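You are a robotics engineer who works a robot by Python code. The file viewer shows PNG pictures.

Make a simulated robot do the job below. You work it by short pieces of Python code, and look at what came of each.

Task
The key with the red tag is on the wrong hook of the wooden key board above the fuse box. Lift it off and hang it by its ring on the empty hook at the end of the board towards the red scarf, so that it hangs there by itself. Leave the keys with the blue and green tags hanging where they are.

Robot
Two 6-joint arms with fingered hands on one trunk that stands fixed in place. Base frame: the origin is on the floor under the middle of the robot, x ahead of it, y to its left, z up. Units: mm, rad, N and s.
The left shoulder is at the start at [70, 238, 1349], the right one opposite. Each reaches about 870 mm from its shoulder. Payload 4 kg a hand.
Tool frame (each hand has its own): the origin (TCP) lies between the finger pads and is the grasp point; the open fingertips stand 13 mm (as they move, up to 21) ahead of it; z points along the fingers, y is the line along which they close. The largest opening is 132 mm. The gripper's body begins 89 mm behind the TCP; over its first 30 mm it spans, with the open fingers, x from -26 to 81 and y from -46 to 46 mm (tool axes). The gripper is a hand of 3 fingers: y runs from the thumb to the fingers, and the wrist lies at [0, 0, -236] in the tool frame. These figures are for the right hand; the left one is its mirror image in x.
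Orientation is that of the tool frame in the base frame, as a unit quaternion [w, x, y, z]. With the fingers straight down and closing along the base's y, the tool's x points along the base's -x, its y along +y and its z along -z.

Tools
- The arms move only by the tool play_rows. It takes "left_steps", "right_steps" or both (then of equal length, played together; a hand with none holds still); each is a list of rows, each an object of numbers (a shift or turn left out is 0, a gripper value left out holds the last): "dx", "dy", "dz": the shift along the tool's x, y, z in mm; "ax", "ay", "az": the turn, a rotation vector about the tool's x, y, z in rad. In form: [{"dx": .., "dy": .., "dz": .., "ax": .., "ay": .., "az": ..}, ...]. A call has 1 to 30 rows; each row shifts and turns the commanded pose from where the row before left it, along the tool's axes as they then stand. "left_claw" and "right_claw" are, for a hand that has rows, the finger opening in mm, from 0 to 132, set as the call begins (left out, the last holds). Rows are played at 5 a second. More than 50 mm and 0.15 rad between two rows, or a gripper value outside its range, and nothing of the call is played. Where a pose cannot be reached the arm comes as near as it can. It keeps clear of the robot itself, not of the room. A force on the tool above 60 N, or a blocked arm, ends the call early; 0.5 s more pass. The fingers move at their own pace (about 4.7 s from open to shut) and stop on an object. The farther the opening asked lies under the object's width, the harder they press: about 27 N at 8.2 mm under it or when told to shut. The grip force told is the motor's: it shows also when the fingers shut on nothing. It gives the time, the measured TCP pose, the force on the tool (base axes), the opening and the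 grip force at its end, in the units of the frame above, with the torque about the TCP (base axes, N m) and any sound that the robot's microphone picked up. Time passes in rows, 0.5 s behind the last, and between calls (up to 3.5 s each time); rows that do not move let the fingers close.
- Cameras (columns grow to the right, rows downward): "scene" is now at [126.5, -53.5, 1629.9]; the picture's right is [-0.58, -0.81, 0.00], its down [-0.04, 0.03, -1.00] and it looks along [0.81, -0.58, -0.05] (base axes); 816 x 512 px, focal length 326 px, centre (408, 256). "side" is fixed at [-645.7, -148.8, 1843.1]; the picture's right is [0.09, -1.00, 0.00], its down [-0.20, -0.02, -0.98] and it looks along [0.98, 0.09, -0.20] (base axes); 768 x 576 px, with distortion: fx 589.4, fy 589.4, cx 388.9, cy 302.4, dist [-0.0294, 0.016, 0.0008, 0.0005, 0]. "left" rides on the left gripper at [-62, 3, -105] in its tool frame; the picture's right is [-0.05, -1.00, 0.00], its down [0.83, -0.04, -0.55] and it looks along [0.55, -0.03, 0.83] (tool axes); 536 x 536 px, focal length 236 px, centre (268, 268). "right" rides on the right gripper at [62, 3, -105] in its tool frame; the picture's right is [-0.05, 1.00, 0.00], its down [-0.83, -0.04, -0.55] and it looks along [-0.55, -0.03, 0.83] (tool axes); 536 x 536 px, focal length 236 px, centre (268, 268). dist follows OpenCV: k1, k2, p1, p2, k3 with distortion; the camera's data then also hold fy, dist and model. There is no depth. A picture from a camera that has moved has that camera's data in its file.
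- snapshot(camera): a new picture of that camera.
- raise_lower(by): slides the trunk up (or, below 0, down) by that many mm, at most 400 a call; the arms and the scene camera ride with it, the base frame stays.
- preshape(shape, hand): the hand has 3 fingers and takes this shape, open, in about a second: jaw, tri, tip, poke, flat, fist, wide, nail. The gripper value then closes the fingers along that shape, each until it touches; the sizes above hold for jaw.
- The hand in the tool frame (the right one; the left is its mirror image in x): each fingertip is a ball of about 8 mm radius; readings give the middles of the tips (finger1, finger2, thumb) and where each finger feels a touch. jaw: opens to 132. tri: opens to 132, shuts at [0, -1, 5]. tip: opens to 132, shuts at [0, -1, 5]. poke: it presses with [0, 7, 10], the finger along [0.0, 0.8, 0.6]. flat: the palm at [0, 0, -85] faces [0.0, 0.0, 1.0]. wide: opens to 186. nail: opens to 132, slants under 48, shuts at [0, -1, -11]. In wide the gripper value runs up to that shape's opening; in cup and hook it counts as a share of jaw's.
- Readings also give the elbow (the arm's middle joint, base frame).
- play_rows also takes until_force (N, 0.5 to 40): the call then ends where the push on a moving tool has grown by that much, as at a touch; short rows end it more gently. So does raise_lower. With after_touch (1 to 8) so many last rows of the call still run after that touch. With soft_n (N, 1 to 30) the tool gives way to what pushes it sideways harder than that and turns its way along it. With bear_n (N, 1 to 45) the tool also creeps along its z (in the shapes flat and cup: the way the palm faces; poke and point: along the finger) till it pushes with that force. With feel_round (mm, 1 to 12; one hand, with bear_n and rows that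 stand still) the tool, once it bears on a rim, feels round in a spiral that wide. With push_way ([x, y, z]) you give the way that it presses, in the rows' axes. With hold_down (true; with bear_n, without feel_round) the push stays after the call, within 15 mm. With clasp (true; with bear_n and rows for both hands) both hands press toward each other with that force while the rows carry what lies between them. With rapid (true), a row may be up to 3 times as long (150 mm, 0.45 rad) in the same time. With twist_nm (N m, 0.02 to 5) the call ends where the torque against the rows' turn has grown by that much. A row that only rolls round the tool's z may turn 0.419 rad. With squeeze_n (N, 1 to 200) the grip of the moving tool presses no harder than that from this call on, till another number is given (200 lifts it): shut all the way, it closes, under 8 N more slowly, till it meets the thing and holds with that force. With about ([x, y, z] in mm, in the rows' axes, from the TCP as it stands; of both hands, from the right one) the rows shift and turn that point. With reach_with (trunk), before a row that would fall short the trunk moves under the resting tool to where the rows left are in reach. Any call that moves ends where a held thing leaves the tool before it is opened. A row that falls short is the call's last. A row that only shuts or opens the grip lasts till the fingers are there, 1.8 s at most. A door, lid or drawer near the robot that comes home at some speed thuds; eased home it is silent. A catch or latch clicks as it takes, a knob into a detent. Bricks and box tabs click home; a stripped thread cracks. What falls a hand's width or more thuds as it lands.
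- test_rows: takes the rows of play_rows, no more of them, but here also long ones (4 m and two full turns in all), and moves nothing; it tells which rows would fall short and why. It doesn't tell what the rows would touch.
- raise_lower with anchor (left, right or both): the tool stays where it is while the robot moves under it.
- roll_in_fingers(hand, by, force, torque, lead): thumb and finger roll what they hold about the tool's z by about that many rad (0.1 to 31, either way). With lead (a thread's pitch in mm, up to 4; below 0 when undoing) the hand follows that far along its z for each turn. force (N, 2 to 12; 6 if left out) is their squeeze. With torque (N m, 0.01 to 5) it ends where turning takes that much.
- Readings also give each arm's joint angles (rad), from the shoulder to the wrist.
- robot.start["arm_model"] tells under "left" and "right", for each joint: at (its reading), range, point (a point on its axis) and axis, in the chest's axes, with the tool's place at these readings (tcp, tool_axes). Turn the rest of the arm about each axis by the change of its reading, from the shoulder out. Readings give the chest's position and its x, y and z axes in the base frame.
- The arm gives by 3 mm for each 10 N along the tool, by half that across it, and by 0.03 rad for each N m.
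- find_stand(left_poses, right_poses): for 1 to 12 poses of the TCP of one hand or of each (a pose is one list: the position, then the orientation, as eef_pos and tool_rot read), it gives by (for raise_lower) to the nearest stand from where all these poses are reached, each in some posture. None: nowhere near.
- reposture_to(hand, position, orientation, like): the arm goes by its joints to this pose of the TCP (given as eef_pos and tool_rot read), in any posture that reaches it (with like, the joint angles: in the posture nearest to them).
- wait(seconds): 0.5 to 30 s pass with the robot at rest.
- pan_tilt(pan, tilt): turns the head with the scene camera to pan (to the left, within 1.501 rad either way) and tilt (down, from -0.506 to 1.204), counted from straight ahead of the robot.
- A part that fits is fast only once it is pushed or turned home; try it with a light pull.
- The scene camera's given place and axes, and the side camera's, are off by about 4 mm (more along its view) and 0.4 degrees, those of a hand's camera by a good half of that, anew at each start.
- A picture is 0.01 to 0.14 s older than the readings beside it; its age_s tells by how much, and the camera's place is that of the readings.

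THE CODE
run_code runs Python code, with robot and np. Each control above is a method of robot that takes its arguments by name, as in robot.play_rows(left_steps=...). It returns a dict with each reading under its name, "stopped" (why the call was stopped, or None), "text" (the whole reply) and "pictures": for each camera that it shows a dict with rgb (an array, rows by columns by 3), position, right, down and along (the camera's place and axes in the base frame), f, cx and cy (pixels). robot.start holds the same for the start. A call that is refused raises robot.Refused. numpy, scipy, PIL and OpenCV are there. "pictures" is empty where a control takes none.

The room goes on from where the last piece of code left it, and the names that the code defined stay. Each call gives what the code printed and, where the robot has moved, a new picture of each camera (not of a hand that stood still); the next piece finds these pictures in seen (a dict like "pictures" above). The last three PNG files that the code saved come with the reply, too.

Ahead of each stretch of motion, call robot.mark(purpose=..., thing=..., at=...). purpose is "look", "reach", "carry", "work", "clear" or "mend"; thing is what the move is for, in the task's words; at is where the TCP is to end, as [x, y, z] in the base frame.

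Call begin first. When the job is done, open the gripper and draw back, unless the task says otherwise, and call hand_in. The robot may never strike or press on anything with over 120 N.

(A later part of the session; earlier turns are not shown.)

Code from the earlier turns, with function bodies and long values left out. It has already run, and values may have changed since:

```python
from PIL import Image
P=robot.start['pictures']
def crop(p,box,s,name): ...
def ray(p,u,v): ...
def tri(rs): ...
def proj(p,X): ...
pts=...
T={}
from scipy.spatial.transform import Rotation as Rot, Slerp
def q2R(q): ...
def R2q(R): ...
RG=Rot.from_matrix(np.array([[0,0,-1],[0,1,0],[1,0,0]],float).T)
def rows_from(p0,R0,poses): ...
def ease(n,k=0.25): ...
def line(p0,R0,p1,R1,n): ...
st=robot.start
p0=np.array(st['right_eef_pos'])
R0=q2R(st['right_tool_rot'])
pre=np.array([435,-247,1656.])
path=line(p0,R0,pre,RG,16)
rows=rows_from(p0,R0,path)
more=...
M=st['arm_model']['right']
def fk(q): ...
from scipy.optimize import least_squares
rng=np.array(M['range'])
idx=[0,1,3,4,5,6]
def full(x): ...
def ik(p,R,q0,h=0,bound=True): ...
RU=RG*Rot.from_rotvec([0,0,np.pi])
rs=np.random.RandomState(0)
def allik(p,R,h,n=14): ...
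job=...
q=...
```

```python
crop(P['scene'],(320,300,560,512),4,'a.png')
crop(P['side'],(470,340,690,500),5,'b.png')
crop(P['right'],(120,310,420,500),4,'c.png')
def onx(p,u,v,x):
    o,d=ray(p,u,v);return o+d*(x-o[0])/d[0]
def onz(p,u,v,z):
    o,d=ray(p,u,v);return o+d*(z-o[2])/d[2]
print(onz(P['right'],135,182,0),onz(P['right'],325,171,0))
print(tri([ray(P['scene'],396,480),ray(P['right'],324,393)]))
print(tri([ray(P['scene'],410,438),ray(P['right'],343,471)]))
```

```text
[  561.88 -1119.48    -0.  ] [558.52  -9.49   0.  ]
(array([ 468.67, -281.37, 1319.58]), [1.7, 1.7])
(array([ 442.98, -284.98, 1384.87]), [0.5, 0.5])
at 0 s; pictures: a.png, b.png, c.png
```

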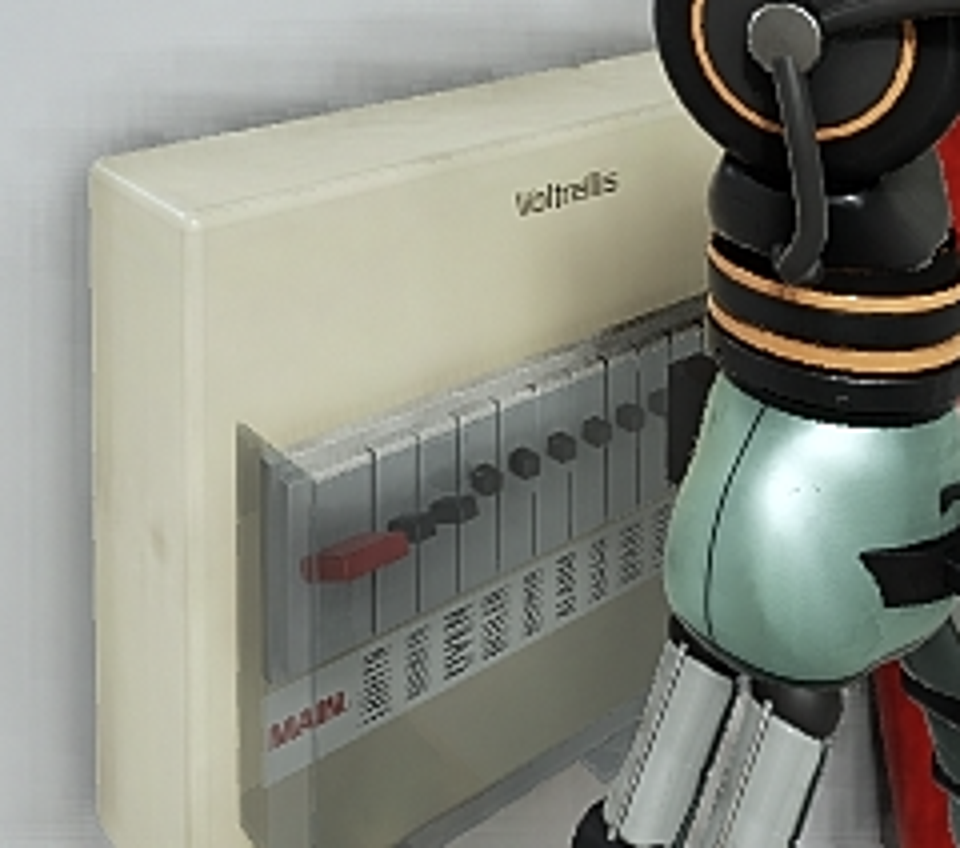

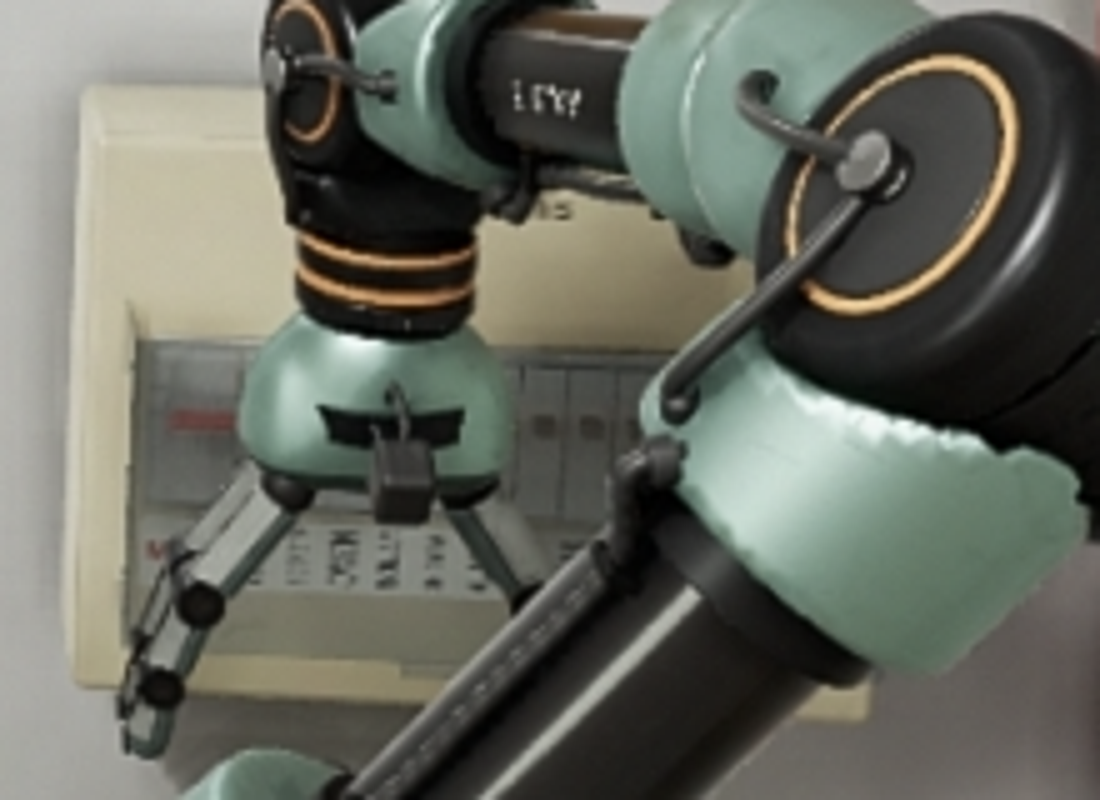

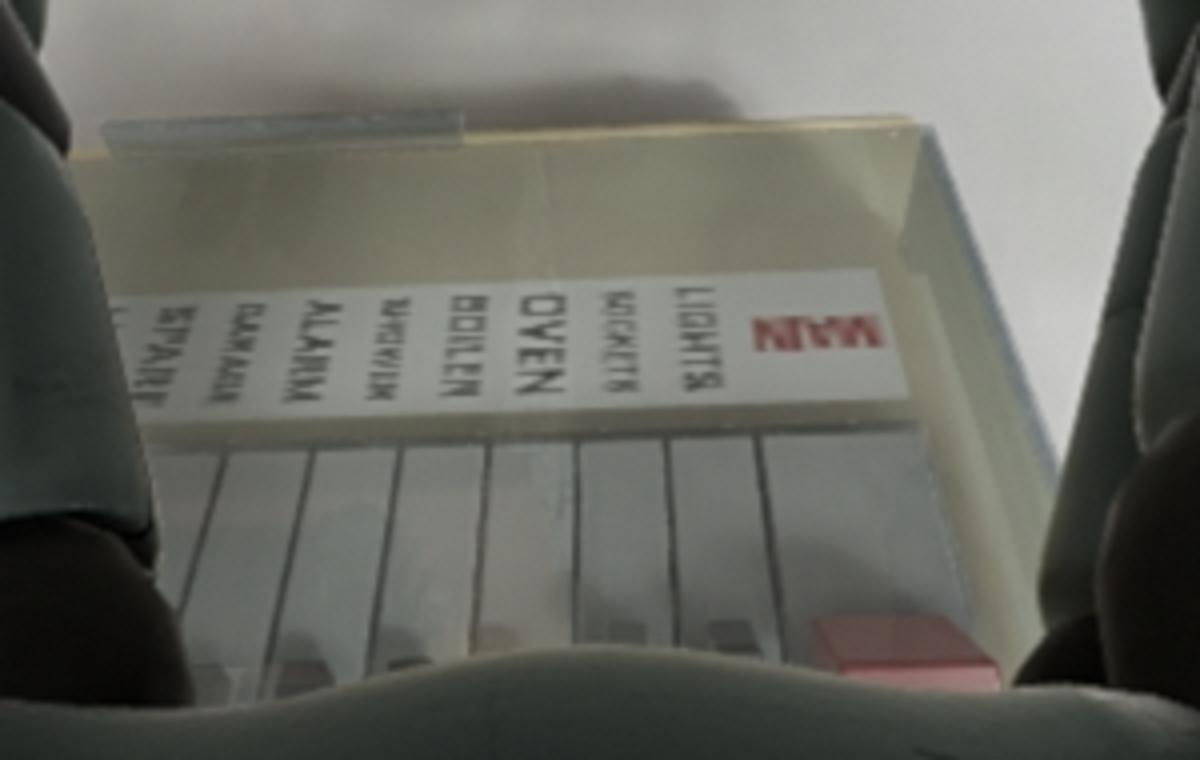

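```python
PT=np.array(M['point']);AX=np.array(M['axis']);AT=np.array(M['at'])
def fkv(Q,h):
    n=len(Q);Rm=np.tile(np.eye(3),(n,1,1));t=np.zeros((n,3));pts={}
    for i in range(7):
        pts[i]=Rm@PT[i]+t
        if i==2: continue
        r=Rot.from_rotvec(np.outer(Q[:,i]-AT[i],AX[i]/np.linalg.norm(AX[i]))).as_matrix()
        t=np.einsum('nij,nj->ni',Rm,PT[i]-r@PT[i])+t;Rm=Rm@r
    c=np.array(st['chest position'])+[0,0,h]
    return Rm@np.array(M['tcp'])+t+c,Rm@np.array(M['tool_axes']).T,pts[3]+c,pts[5]+c
H=-205
tilt=np.radians(4)
RUt=Rot.from_rotvec([0,-tilt,0])*RU;RGt=Rot.from_rotvec([0,-tilt,0])*RG
q=np.array([2.14,.02,0,1.32,.02,-1.89,1.58])
for p in job:
    q,e=ik(np.array(p,float)-[0,0,3],RUt,q,H,bound=False);print('  ',p,q,round(e,1),fkv(q[None],H)[2])
from scipy.interpolate import BSpline
def boxd(X,lo,hi):
    d=np.maximum(np.array(lo)-X,X-np.array(hi));return np.linalg.norm(np.maximum(d,0),axis=1)+np.minimum(d.max(1),0)
def room(X):
    return np.min([boxd(X,[422,-530,1250],[900,-245,1430]),boxd(X,[467,-560,1240],[900,-230,1500]),536-X[:,0],boxd(X,[440,-1100,900],[900,-610,1880]),boxd(X,[487,-610,1625],[900,-180,1770]),boxd(X,[462,-550,1715],[900,-240,1738])],0)
def body(X,h):
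    return np.min([boxd(X,[-110,-170,900+h],[130,170,1420+h]),boxd(X,[-40,-110,1400+h],[160,80,1680+h])],0)
HP=[([0,74,5],20),([0,-74,5],10),([62,3,-105],30),([0,0,-120],55),([0,0,-236],55)]
def plan(qa,qb,h,nc=8,N=50):
    k=3;kn=np.r_[[0]*k,np.linspace(0,1,nc-k+1),[1]*k]
    s=np.linspace(0,1,N);B=BSpline.design_matrix(s,kn,k).toarray()
    g=np.array([kn[i+1:i+k+1].mean() for i in range(nc)])
    C0=qa+np.outer(g,qb-qa)
    def mk(x):
        C=C0.copy();C[1:-1,idx]=x.reshape(nc-2,6);return C
    def f(x):
        Q=B@mk(x);p,R,el,w=fkv(Q,h)
        marg=np.interp(s,[0,.85,1],[70,70,15])
        r=[np.diff(p,axis=0).ravel()/10,np.diff(R,axis=0).ravel()*10,np.diff(Q,axis=0).ravel()*12,np.diff(Q,2,axis=0).ravel()*60,np.diff(p,2,axis=0).ravel()/4]
        for v,rad in HP:
            X=p+R@np.array(v,float)
            r+=[np.maximum(0,marg+rad-room(X))/3,np.maximum(0,50+rad-body(X,h))/3]
        r+=[np.maximum(0,85-room(el))/3,np.maximum(0,Q-(rng[:,1]-.02))[:,idx].ravel()*200,np.maximum(0,rng[:,0]+.02-Q)[:,idx].ravel()*200]
        return np.concatenate(r)
    r=least_squares(f,C0[1:-1][:,idx].ravel(),max_nfev=150)
    return BSpline(kn,mk(r.x),k),r.cost
qa=np.array(st['right_joint angles'])
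SP={}
for nm,R,q7 in [('up',RUt,1.57),('down',RGt,-1.57)]:
    qb,e=ik(np.array([440,-247,1653.]),R,np.array([2.2,.02,0,1.4,.02,-1.9,q7]),H)
    Q=qa+np.outer(np.linspace(0,1,11),qb-qa);print(nm,'joint-linear',fkv(Q,H)[0].round(0).tolist())
    sp,c=plan(qa,qb,H);SP[nm]=sp
    Q=sp(np.linspace(0,1,21));p,R_,el,w=fkv(Q,H);rr=Rot.from_matrix(R_)
    print(nm,c,'len',np.linalg.norm(np.diff(p,axis=0),axis=1).sum(),'rot',(rr[:-1].inv()*rr[1:]).magnitude().sum())
    for i in range(21):print(Q[i],p[i].round(),R_[i][:,2],el[i].round(),w[i].round())
```

```text
[430, -247, 1656] [ 2.16  0.03  0.    1.49  0.03 -2.01  1.57] 0.0 [[ 320.74 -245.43 1345.95]]
   [489, -247, 1656] [ 2.09  0.02  0.    1.4   0.02 -1.85  1.57] 0.0 [[ 332.96 -244.82 1329.81]]
   [489, -247, 1668] [ 2.13  0.02  0.    1.33  0.02 -1.83  1.56] 0.0 [[ 325.48 -244.47 1339.97]]
   [455, -247, 1682] [ 2.21  0.02  0.    1.32  0.02 -1.89  1.56] 0.0 [[ 309.81 -244.39 1358.84]]
   [435, -247, 1682] [ 2.23  0.02  0.    1.35  0.02 -1.94  1.56] 0.0 [[ 305.21 -244.55 1363.86]]
   [435, -350, 1682] [ 2.25  0.26  0.    1.28  0.22 -1.89  1.49] 0.0 [[ 292.96 -319.2  1361.35]]
   [435, -450, 1682] [ 2.31  0.45  0.    1.09  0.35 -1.8   1.36] 0.0 [[ 263.32 -375.24 1361.29]]
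   [435, -543, 1682] [ 2.48  0.56  0.    0.73  0.36 -1.64  1.16] 0.0 [[ 213.65 -407.18 1376.56]]
   [460, -543, 1682] [ 2.48  0.55  0.    0.65  0.36 -1.57  1.15] 0.0 [[ 215.44 -403.48 1378.12]]
   [489, -543, 1668] [ 2.39  0.55  0.    0.7   0.4  -1.54  1.16] 0.0 [[ 234.37 -405.84 1363.46]]
   [489, -543, 1656] [ 2.31  0.58  0.    0.81  0.44 -1.57  1.18] 0.0 [[ 247.22 -412.24 1347.91]]
   [400, -543, 1650] [ 2.33  0.65  0.    1.03  0.5  -1.81  1.25] 0.0 [[ 233.97 -430.23 1342.68]]
up joint-linear [[313.0, -326.0, 1129.0], [398.0, -275.0, 1215.0], [431.0, -261.0, 1363.0], [405.0, -302.0, 1517.0], [350.0, -393.0, 1625.0], [313.0, -502.0, 1671.0], [324.0, -584.0, 1670.0], [379.0, -601.0, 1655.0], [442.0, -538.0, 1652.0], [471.0, -407.0, 1658.0], [440.0, -247.0, 1653.0]]
up 170.54132608461666 len 666.4401727530803 rot 3.8338888772012916
[ 0.33  2.54  0.    2.21 -0.58  1.37  1.92] [ 313. -326. 1129.] [ 0. -0. -1.] [  12. -418. 1404.] [ 313. -325. 1365.]
[ 0.5   2.48  0.    2.21 -0.46  1.35  1.96] [ 308. -294. 1166.] [ 0.14  0.16 -0.98] [ -25. -433. 1381.] [ 275. -332. 1396.]
[ 0.6   2.42  0.    2.19 -0.35  1.3   2.  ] [ 311. -264. 1203.] [ 0.25  0.34 -0.91] [ -42. -450. 1358.] [ 252. -345. 1417.]
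[ 0.66  2.34  0.    2.16 -0.25  1.23  2.04] [ 318. -237. 1242.] [ 0.33  0.52 -0.79] [ -44. -468. 1338.] [ 240. -360. 1428.]
[ 0.69  2.26  0.    2.13 -0.14  1.13  2.06] [ 326. -214. 1282.] [ 0.38  0.68 -0.63] [ -38. -484. 1320.] [ 238. -374. 1431.]
[ 0.71  2.18  0.    2.13 -0.03  1.    2.08] [ 334. -193. 1322.] [ 0.4   0.8  -0.44] [ -28. -499. 1303.] [ 240. -383. 1426.]
[0.73 2.1  0.   2.15 0.08 0.84 2.07] [ 340. -177. 1360.] [ 0.41  0.88 -0.23] [ -15. -514. 1284.] [ 243. -385. 1415.]
[0.75 2.   0.   2.19 0.19 0.66 2.05] [ 344. -168. 1397.] [ 0.41  0.91 -0.01] [   1. -528. 1262.] [ 247. -383. 1400.]
[0.78 1.88 0.   2.24 0.31 0.45 2.02] [ 347. -168. 1432.] [0.42 0.88 0.21] [  22. -542. 1235.] [ 249. -377. 1383.]
[0.82 1.74 0.   2.3  0.43 0.23 1.97] [ 348. -176. 1462.] [0.43 0.81 0.4 ] [  51. -553. 1203.] [ 247. -367. 1368.]
[0.89 1.58 0.   2.35 0.54 0.   1.92] [ 349. -189. 1487.] [0.45 0.71 0.55] [  87. -558. 1168.] [ 243. -356. 1358.]
[ 0.98  1.4   0.    2.39  0.65 -0.25  1.86] [ 351. -206. 1507.] [0.49 0.59 0.64] [ 131. -553. 1139.] [ 235. -346. 1356.]
[ 1.09  1.23  0.    2.39  0.75 -0.5   1.8 ] [ 354. -225. 1525.] [0.55 0.49 0.68] [ 179. -539. 1121.] [ 225. -340. 1364.]
[ 1.24  1.06  0.    2.36  0.82 -0.77  1.74] [ 358. -245. 1545.] [0.61 0.4  0.68] [ 228. -517. 1121.] [ 213. -340. 1384.]
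[ 1.4   0.9   0.    2.29  0.86 -1.04  1.7 ] [ 362. -262. 1566.] [0.68 0.34 0.65] [ 272. -488. 1140.] [ 201. -343. 1413.]
[ 1.57  0.74  0.    2.19  0.86 -1.29  1.66] [ 365. -274. 1587.] [0.75 0.31 0.59] [ 307. -454. 1174.] [ 189. -346. 1448.]
[ 1.73  0.59  0.    2.07  0.81 -1.51  1.63] [ 371. -280. 1609.] [0.81 0.28 0.52] [ 328. -416. 1216.] [ 180. -346. 1487.]
[ 1.87  0.45  0.    1.93  0.69 -1.7   1.6 ] [ 382. -282. 1628.] [0.87 0.24 0.43] [ 338. -375. 1258.] [ 176. -340. 1528.]
[ 1.98  0.3   0.    1.78  0.51 -1.84  1.59] [ 399. -277. 1643.] [0.93 0.19 0.31] [ 338. -333. 1295.] [ 179. -322. 1569.]
[ 2.08  0.16  0.    1.63  0.29 -1.94  1.57] [ 419. -265. 1651.] [0.98 0.11 0.19] [ 332. -290. 1324.] [ 189. -292. 1606.]
[ 2.14  0.03  0.    1.48  0.02 -1.98  1.57] [ 440. -247. 1653.] [ 1.   -0.    0.07] [ 323. -245. 1343.] [ 204. -247. 1637.]
down joint-linear [[313.0, -326.0, 1129.0], [398.0, -275.0, 1215.0], [431.0, -261.0, 1363.0], [405.0, -302.0, 1517.0], [350.0, -393.0, 1625.0], [313.0, -502.0, 1671.0], [324.0, -584.0, 1670.0], [379.0, -601.0, 1655.0], [442.0, -538.0, 1652.0], [471.0, -407.0, 1658.0], [440.0, -247.0, 1653.0]]
down 191.74209521737941 len 698.863763776448 rot 3.4139221281662406
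[ 0.33  2.54  0.    2.21 -0.58  1.37  1.92] [ 313. -326. 1129.] [ 0. -0. -1.] [  12. -418. 1404.] [ 313. -325. 1365.]
[ 0.54  2.55  0.    2.26 -0.46  1.3   1.82] [ 305. -291. 1166.] [ 0.19  0.12 -0.98] [ -40. -417. 1387.] [ 261. -318. 1397.]
[ 0.7   2.55  0.    2.28 -0.34  1.22  1.72] [ 300. -257. 1204.] [ 0.36  0.24 -0.9 ] [ -79. -417. 1365.] [ 217. -314. 1417.]
[ 0.83  2.54  0.    2.3  -0.22  1.11  1.61] [ 298. -225. 1243.] [ 0.49  0.37 -0.79] [-105. -418. 1344.] [ 182. -313. 1429.]
[ 0.92  2.53  0.    2.31 -0.1   0.99  1.49] [ 297. -194. 1283.] [ 0.59  0.5  -0.64] [-120. -422. 1327.] [ 158. -312. 1433.]
[0.97 2.5  0.   2.33 0.02 0.83 1.35] [ 298. -168. 1321.] [ 0.64  0.61 -0.47] [-124. -429. 1314.] [ 146. -312. 1431.]
[0.99 2.45 0.   2.36 0.14 0.66 1.18] [ 301. -148. 1358.] [ 0.66  0.7  -0.28] [-120. -441. 1305.] [ 144. -313. 1423.]
[1.   2.37 0.   2.39 0.27 0.47 1.  ] [ 304. -138. 1394.] [ 0.66  0.75 -0.08] [-107. -460. 1294.] [ 148. -314. 1412.]
[1.   2.25 0.   2.42 0.4  0.27 0.8 ] [ 307. -139. 1428.] [0.64 0.76 0.13] [ -84. -487. 1277.] [ 155. -317. 1398.]
[1.02 2.08 0.   2.46 0.53 0.07 0.57] [ 308. -149. 1457.] [0.62 0.72 0.31] [ -48. -517. 1251.] [ 162. -320. 1384.]
[ 1.05  1.88  0.    2.48  0.66 -0.14  0.34] [ 310. -167. 1480.] [0.6  0.66 0.46] [   1. -543. 1217.] [ 168. -322. 1372.]
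[ 1.11  1.65  0.    2.49  0.78 -0.36  0.1 ] [ 314. -188. 1497.] [0.6  0.57 0.56] [  60. -557. 1182.] [ 172. -324. 1366.]
[ 1.19  1.42  0.    2.48  0.87 -0.59 -0.13] [ 322. -211. 1513.] [0.62 0.49 0.61] [ 125. -554. 1154.] [ 174. -327. 1370.]
[ 1.31  1.2   0.    2.43  0.94 -0.83 -0.34] [ 330. -233. 1531.] [0.66 0.42 0.62] [ 189. -536. 1143.] [ 174. -333. 1385.]
[ 1.44  1.    0.    2.34  0.97 -1.08 -0.55] [ 340. -251. 1551.] [0.71 0.37 0.6 ] [ 247. -506. 1151.] [ 172. -340. 1410.]
[ 1.58  0.8   0.    2.23  0.96 -1.32 -0.74] [ 350. -264. 1573.] [0.76 0.34 0.55] [ 293. -468. 1177.] [ 170. -345. 1443.]
[ 1.73  0.62  0.    2.1   0.89 -1.53 -0.92] [ 362. -271. 1596.] [0.81 0.32 0.49] [ 322. -424. 1214.] [ 170. -346. 1481.]
[ 1.86  0.46  0.    1.95  0.75 -1.72 -1.09] [ 378. -274. 1618.] [0.87 0.28 0.4 ] [ 337. -380. 1255.] [ 172. -340. 1523.]
[ 1.98  0.31  0.    1.79  0.56 -1.86 -1.26] [ 398. -271. 1636.] [0.93 0.22 0.3 ] [ 338. -335. 1292.] [ 178. -323. 1566.]
[ 2.07  0.17  0.    1.63  0.31 -1.95 -1.42] [ 419. -261. 1648.] [0.97 0.13 0.18] [ 333. -290. 1323.] [ 189. -292. 1605.]
[ 2.14  0.03  0.    1.48  0.02 -1.98 -1.57] [ 440. -247. 1653.] [1.   0.   0.07] [ 323. -245. 1343.] [ 204. -247. 1637.]
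at 0 s; pictures: none, as the robot has not moved
```

```python
def sample(sp,h,n=30,k=.08):
    s=np.linspace(0,1,600);Q=sp(s);p,R_,_,_=fkv(Q,h);rr=Rot.from_matrix(R_)
    d=np.maximum.reduce([np.linalg.norm(np.diff(p,axis=0),axis=1)/50,(rr[:-1].inv()*rr[1:]).magnitude()/.15,np.abs(np.diff(Q,axis=0)).max(1)/.3])
    c=np.r_[0,np.cumsum(d)]
    ss=np.interp(ease(n,k)*c[-1],c,s);Q=sp(ss);p,R_,_,_=fkv(Q,h)
    return [(p[i],Rot.from_matrix(R_[i])) for i in range(n)],Q,c[-1]
for nm in SP:
    path,Q,c=sample(SP[nm],H)
    rows=rows_from(p0+[0,0,H],R0,path)
    print(nm,c,max(np.linalg.norm([r['ax'],r['ay'],r['az']]) for r in rows))
    r=robot.test_rows(right_steps=rows);print(r['text']);print([k for k in r])
```

```text
up 25.590280222456595 0.13873506985296905
every row is in reach
right fingertips at the last pose, as now bent (base frame): [[442.0, -321.0, 1870.0], [443.0, -321.0, 1846.0], [441.0, -172.0, 1858.0]]
['stopped', 'text', 'every row is in reach', 'right fingertips at the last pose, as now bent (base frame)', 'pictures']
down 23.73857608030258 0.1287035366848452
every row is in reach
right fingertips at the last pose, as now bent (base frame): [[443.0, -173.0, 1847.0], [441.0, -173.0, 1871.0], [441.0, -322.0, 1859.0]]
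['stopped', 'text', 'every row is in reach', 'right fingertips at the last pose, as now bent (base frame)', 'pictures']
at 0 s; pictures: scene, side
```

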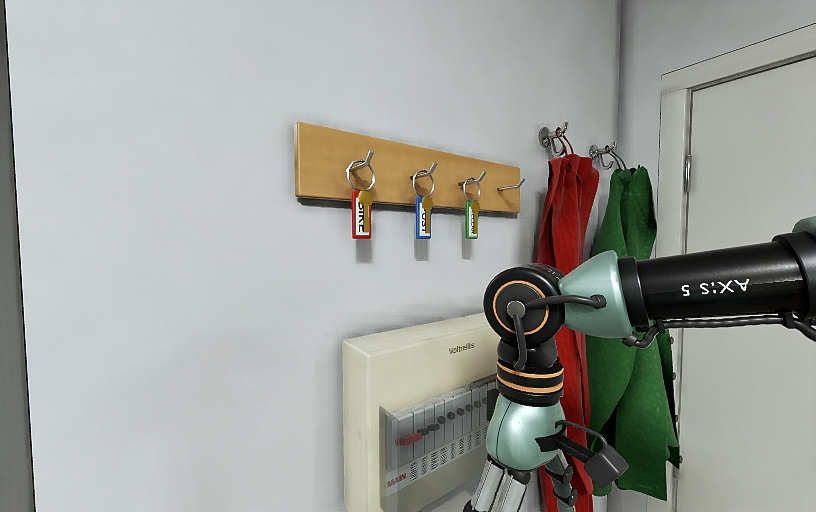

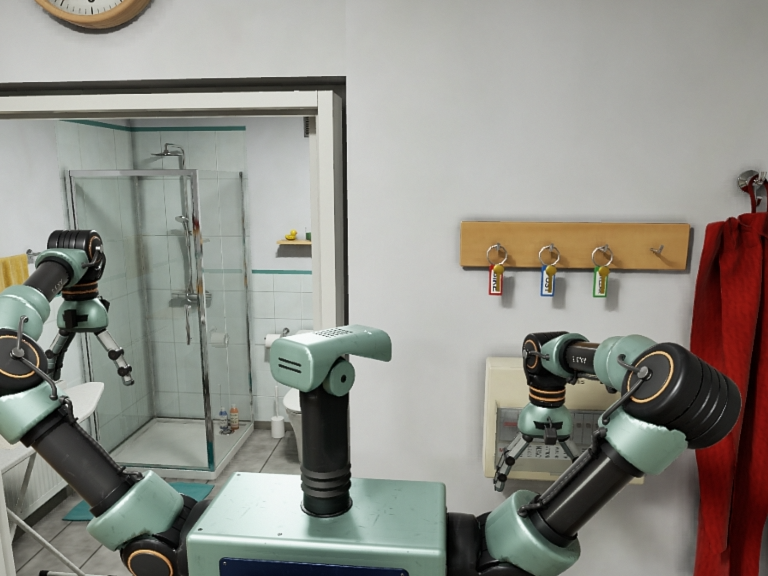

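```python
def avg(cam,n=6):
    ps=[robot.snapshot(camera=cam)['pictures'][cam] for i in range(n)]
    p=dict(ps[-1]);p['rgb']=np.mean([x['rgb'] for x in ps],0).round().astype(np.uint8);return p
S0=avg('scene');D0=avg('side')
robot.mark(purpose='reach',thing='key with the red tag',at=[440,-247,1653])
r=robot.raise_lower(by=H);print(r['text']);last=r
S1=avg('scene')
print({a:b for a,b in S1.items() if a!='rgb'})
```

```text
t: 3.0
left_eef_pos: [324.1, 498.6, 1290.3]
left_tool_rot: [0.0, 0.0, 1.0, 0.0]
left_contact_force: [-0.3, 0.1, 0.3]
left_wrist_torque: [0.01, -0.03, -0.03]
left_gripper_width: 132.1
left_grip_force: 0.1
left_shape: jaw
left_fingertips: [[-12.8, 74.3, 5.4], [12.3, 74.3, 5.2], [0.1, -74.4, 4.2]]
left_joint angles: [0.236, 2.45, 0.0, 1.389, -0.73, 1.946, -1.695]
left_elbow: [43.3, 442.1, 1389.8]
right_eef_pos: [314.7, -326.9, 1128.6]
right_tool_rot: [-0.001, 0.001, 1.0, 0.0]
right_contact_force: [-0.5, -0.6, -0.1]
right_wrist_torque: [-0.03, -0.04, 0.0]
right_gripper_width: 131.8
right_grip_force: 0.0
right_shape: jaw
right_fingertips: [[12.3, 73.8, 4.7], [-12.1, 75.0, 5.0], [-0.1, -74.8, 4.5]]
right_joint angles: [0.332, 2.546, 0.0, 2.204, -0.572, 1.368, 1.918]
right_elbow: [12.6, -416.8, 1406.7]
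trunk travel left (down, up): [-589.0, 351.0]
chest position: [2.2, 0.5, 1143.1]
chest axes: [[1.0, 0.0, -0.0009], [0.0, 1.0, -0.0003], [0.0009, 0.0003, 1.0]]
head pan, tilt: [-0.625, 0.047]
{'position': array([ 126.1,  -53.6, 1425.1]), 'right': array([-0.58, -0.81,  0.  ]), 'down': array([-0.04,  0.03, -1.  ]), 'along': array([ 0.81, -0.58, -0.05]), 'f': 325.8, 'cx': 408.0, 'cy': 256.0, 'age_s': 0.118}
at 3 s; pictures: scene, right, left, side
```

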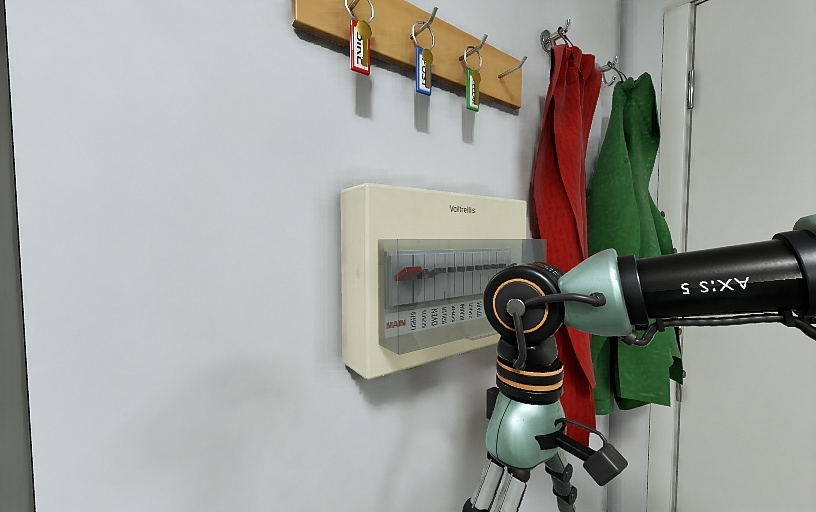

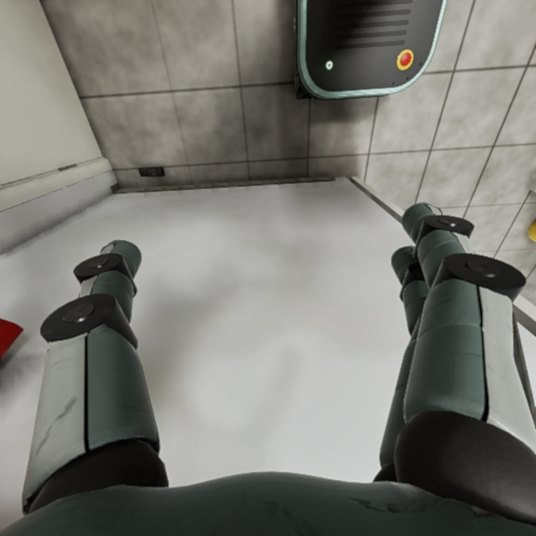

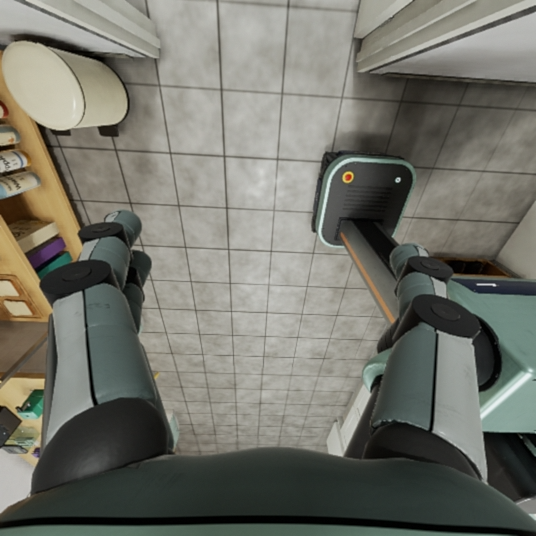

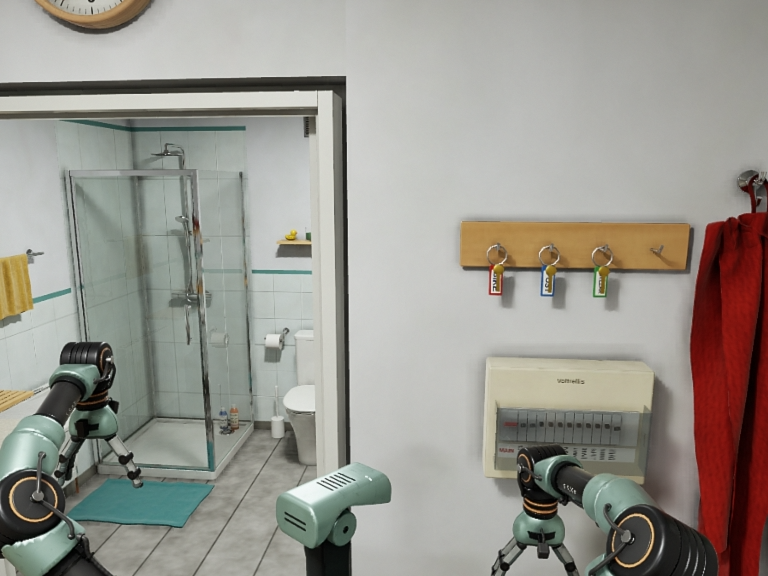

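```python
crop(S1,(320,0,540,130),6,'a.png')
crop(S1,(335,0,395,85),12,'b.png')
crop(S0,(335,160,395,245),12,'c.png')
```

```text
at 3 s; pictures: a.png, b.png, c.png
```

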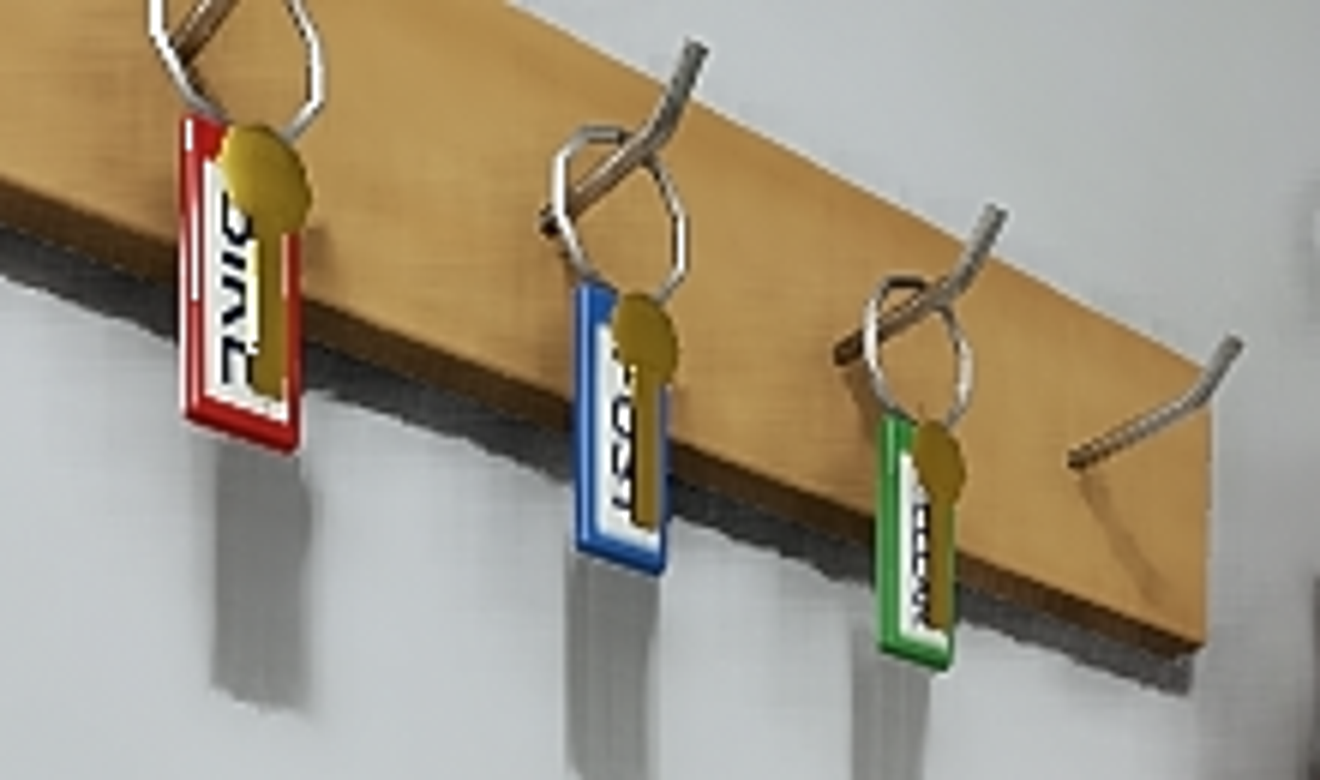

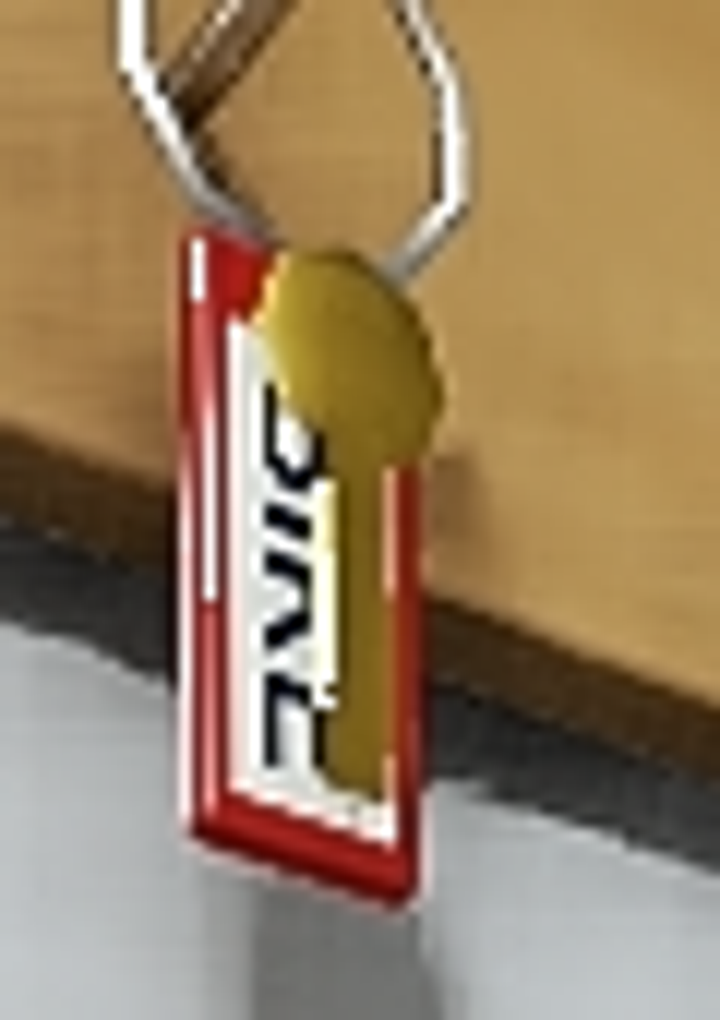

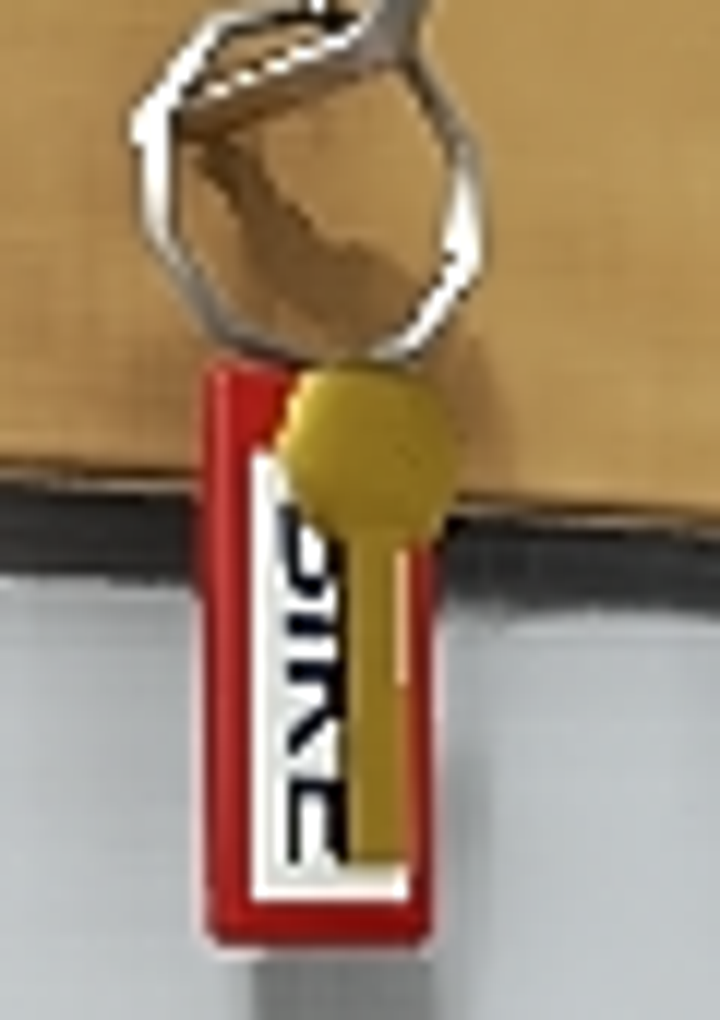

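```python
for nm,a,b in [('labBL',(252,901),(228,792)),('labBR',(409,901),(398,850)),('labTL',(250,453),(226,315)),('head',(370,456),(349,362))]:
    print(nm,tri([ray(S0,335+a[0]/12,160+a[1]/12),ray(S1,335+b[0]/12,b[1]/12)]))
for nm,b in [('tip2',(697,47)),('tip3',(997,210)),('tip4',(1234,342)),('bend4',(1198,400)),('base4',(1074,463)),('boardBR',(1207,646))]:
    a=pts[nm][0];print(nm,tri([ray(S0,320+a[0]/6,130+a[1]/6),ray(S1,320+b[0]/6,b[1]/6)]),T[nm])
print('cover',tri([ray(S0,398,418),ray(S1,397.5,239)]))
def cur(): return np.array(last['right_eef_pos']),q2R(last['right_tool_rot'])
path,Q,c=sample(SP['up'],H)
rows=rows_from(*cur(),path)
print(robot.test_rows(right_steps=rows)['text'])
```

```text
labBL (array([ 493.56, -238.12, 1636.37]), [0.4, 0.4])
labBR (array([ 493.99, -257.33, 1636.57]), [0.1, 0.1])
labTL (array([ 492.33, -237.64, 1682.26]), [0.4, 0.4])
head (array([ 492.74, -251.74, 1683.07]), [0.4, 0.4])
tip2 (array([ 469.98, -347.92, 1735.72]), [0.1, 0.1]) [ 465.03 -345.   1732.78]
tip3 (array([ 469.87, -447.16, 1735.93]), [0.1, 0.1]) [ 466.55 -444.64 1733.05]
tip4 (array([ 470.21, -548.12, 1736.1 ]), [0.3, 0.3]) [ 465.5  -543.23 1733.02]
bend4 (array([ 480.58, -546.27, 1723.9 ]), [0.2, 0.2]) [ 476.48 -542.79 1720.37]
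base4 (array([ 526.03, -548.38, 1724.84]), [0.3, 0.3]) [ 519.17 -542.13 1720.8 ]
boardBR (array([ 525.96, -615.47, 1685.53]), [0.2, 0.2]) [ 522.16 -611.26 1682.59]
cover (array([ 428.26, -257.18, 1426.62]), [0.1, 0.1])
every row is in reach
right fingertips at the last pose, as now bent (base frame): [[441.0, -320.0, 1665.0], [443.0, -320.0, 1641.0], [441.0, -171.0, 1653.0]]
at 3 s; pictures: scene, side
```

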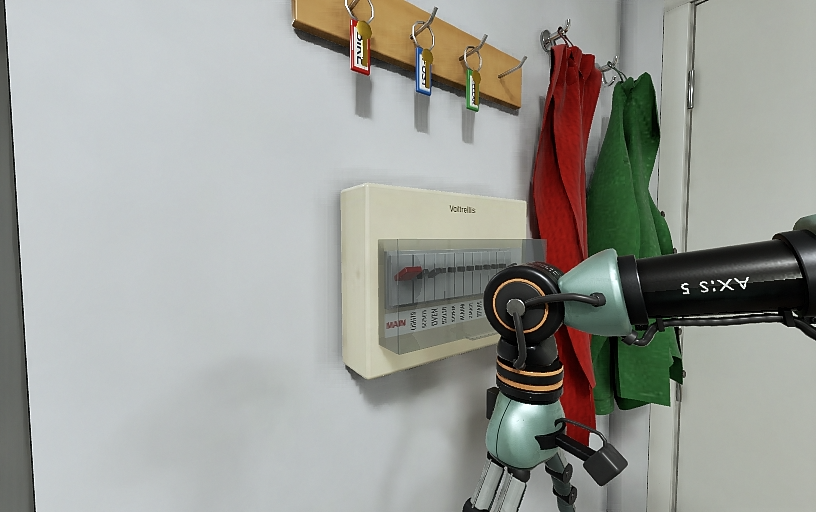

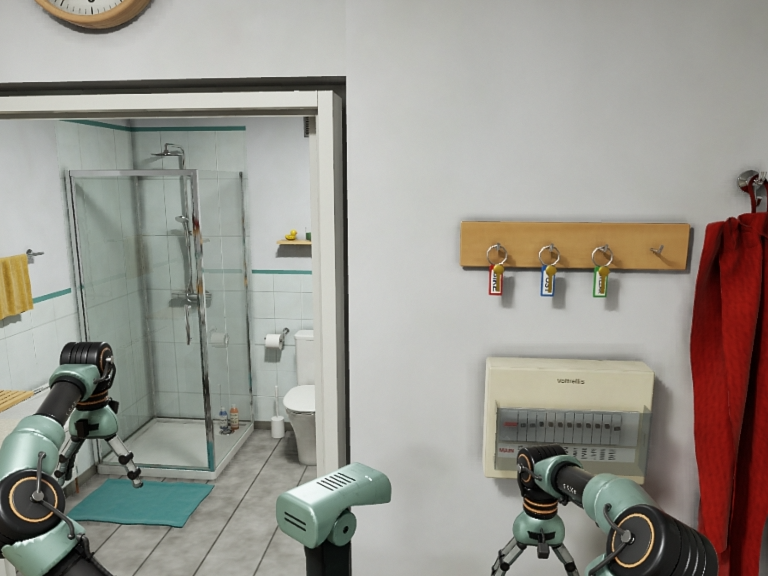

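```python
def show(r):
    print('stopped:',r['stopped'])
    print('\n'.join(l for l in r['text'].split('\n') if not l.startswith('left_') and not l.startswith('chest axes')))
robot.mark(purpose='reach',thing='key with the red tag',at=[440,-247,1653])
last=robot.play_rows(right_steps=rows,right_claw=48);show(last)
print((cur()[1]*RUt.inv()).as_rotvec())
```

```text
stopped: None
t: 10.0
right_eef_pos: [436.7, -247.0, 1652.4]
right_tool_rot: [0.0, 0.681, 0.001, 0.732]
right_contact_force: [-0.8, 0.2, 1.1]
right_wrist_torque: [0.0, 0.01, 0.01]
right_gripper_width: 48.2
right_grip_force: 0.1
right_shape: jaw
right_fingertips: [[12.1, 31.8, 4.4], [-11.3, 32.2, 5.0], [0.6, -34.6, 3.8]]
right_joint angles: [2.15, 0.028, 0.0, 1.484, 0.026, -1.99, 1.567]
right_elbow: [324.1, -245.2, 1340.7]
right joints allow a turn about the tool's z of: [1.396, -4.538]
trunk travel left (down, up): [-589.0, 351.0]
chest position: [2.7, 1.2, 1142.9]
head pan, tilt: [-0.625, 0.047]
[-0. -0.  0.]
at 10 s; pictures: scene, right, side
```

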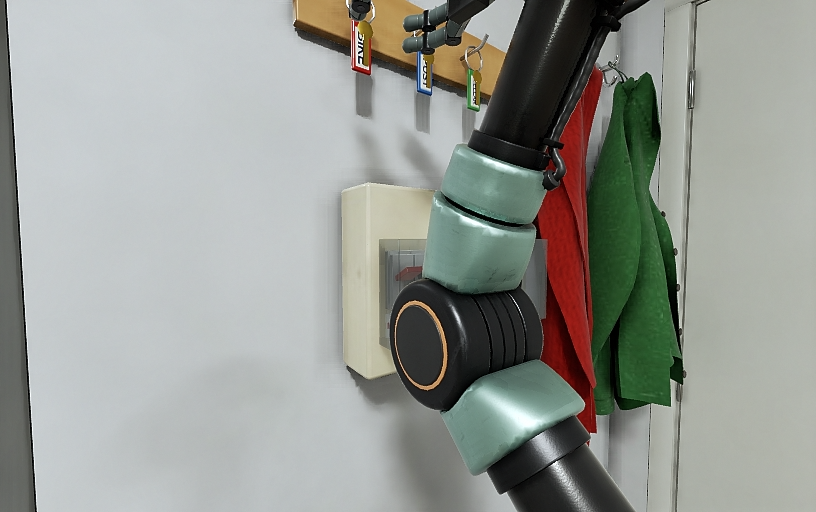

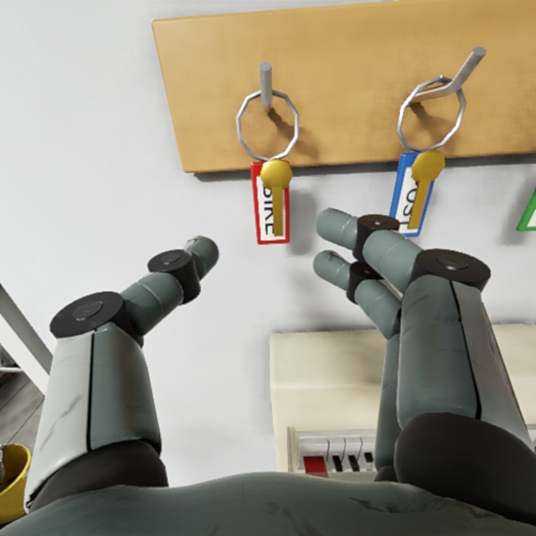

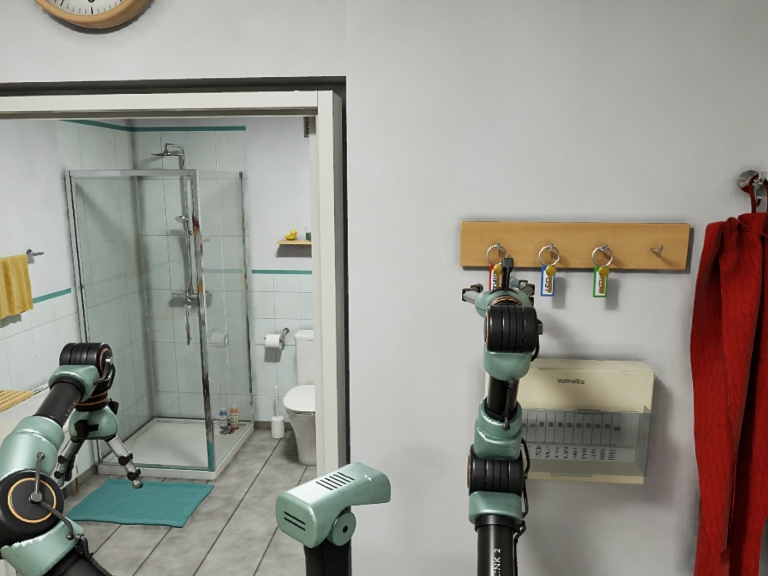

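```python
np.set_printoptions(precision=3,suppress=True)
H2=avg('right');S2=avg('scene');D2=avg('side');L2=last
print({a:b for a,b in H2.items() if a!='rgb'});print({a:b for a,b in S2.items() if a!='rgb'})
print(robot.snapshot(camera='right')['text'])
from PIL import ImageDraw
def cropm(p,box,s,name,Xs=(),balls=()):
    im=Image.fromarray(p['rgb']).crop(box);im=im.resize((im.width*s,im.height*s),Image.BICUBIC);d=ImageDraw.Draw(im)
    for X in Xs:
        u,v=(proj(p,X)-box[:2])*s;d.ellipse([u-2,v-2,u+2,v+2],fill=(255,0,255))
    for X,rad in balls:
        n=X-p['position'];n/=np.linalg.norm(n);a=np.cross(n,[0,0,1]);a/=np.linalg.norm(a);b=np.cross(n,a)
        for t in np.linspace(0,6.28,40):
            u,v=(proj(p,X+rad*(a*np.cos(t)+b*np.sin(t)))-box[:2])*s;d.ellipse([u-1,v-1,u+1,v+1],fill=(255,0,255))
    im.save(name)
def tips(L): return [(np.array(L['right_eef_pos'])+q2R(L['right_tool_rot']).apply(t),8) for t in L['right_fingertips']]
cropm(H2,(170,50,370,300),5,'a.png',balls=tips(L2))
cropm(S2,(330,0,470,100),8,'b.png',balls=tips(L2))
cropm(H2,(370,35,536,255),5,'c.png')
```

```text
{'position': array([ 328.6, -249.7, 1706. ]), 'right': array([ 0.004, -0.999, -0.052]), 'down': array([-0.495,  0.043, -0.868]), 'along': array([ 0.869,  0.03 , -0.494]), 'f': 236.5, 'cx': 268.0, 'cy': 268.0, 'age_s': 0.116}
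{'position': array([ 127.2,  -53.1, 1424.7]), 'right': array([-0.585, -0.811,  0.002]), 'down': array([-0.04 ,  0.027, -0.999]), 'along': array([ 0.81 , -0.584, -0.048]), 'f': 325.8, 'cx': 408.0, 'cy': 256.0, 'age_s': 0.136}
taken
at 10 s; pictures: a.png, b.png, c.png
```

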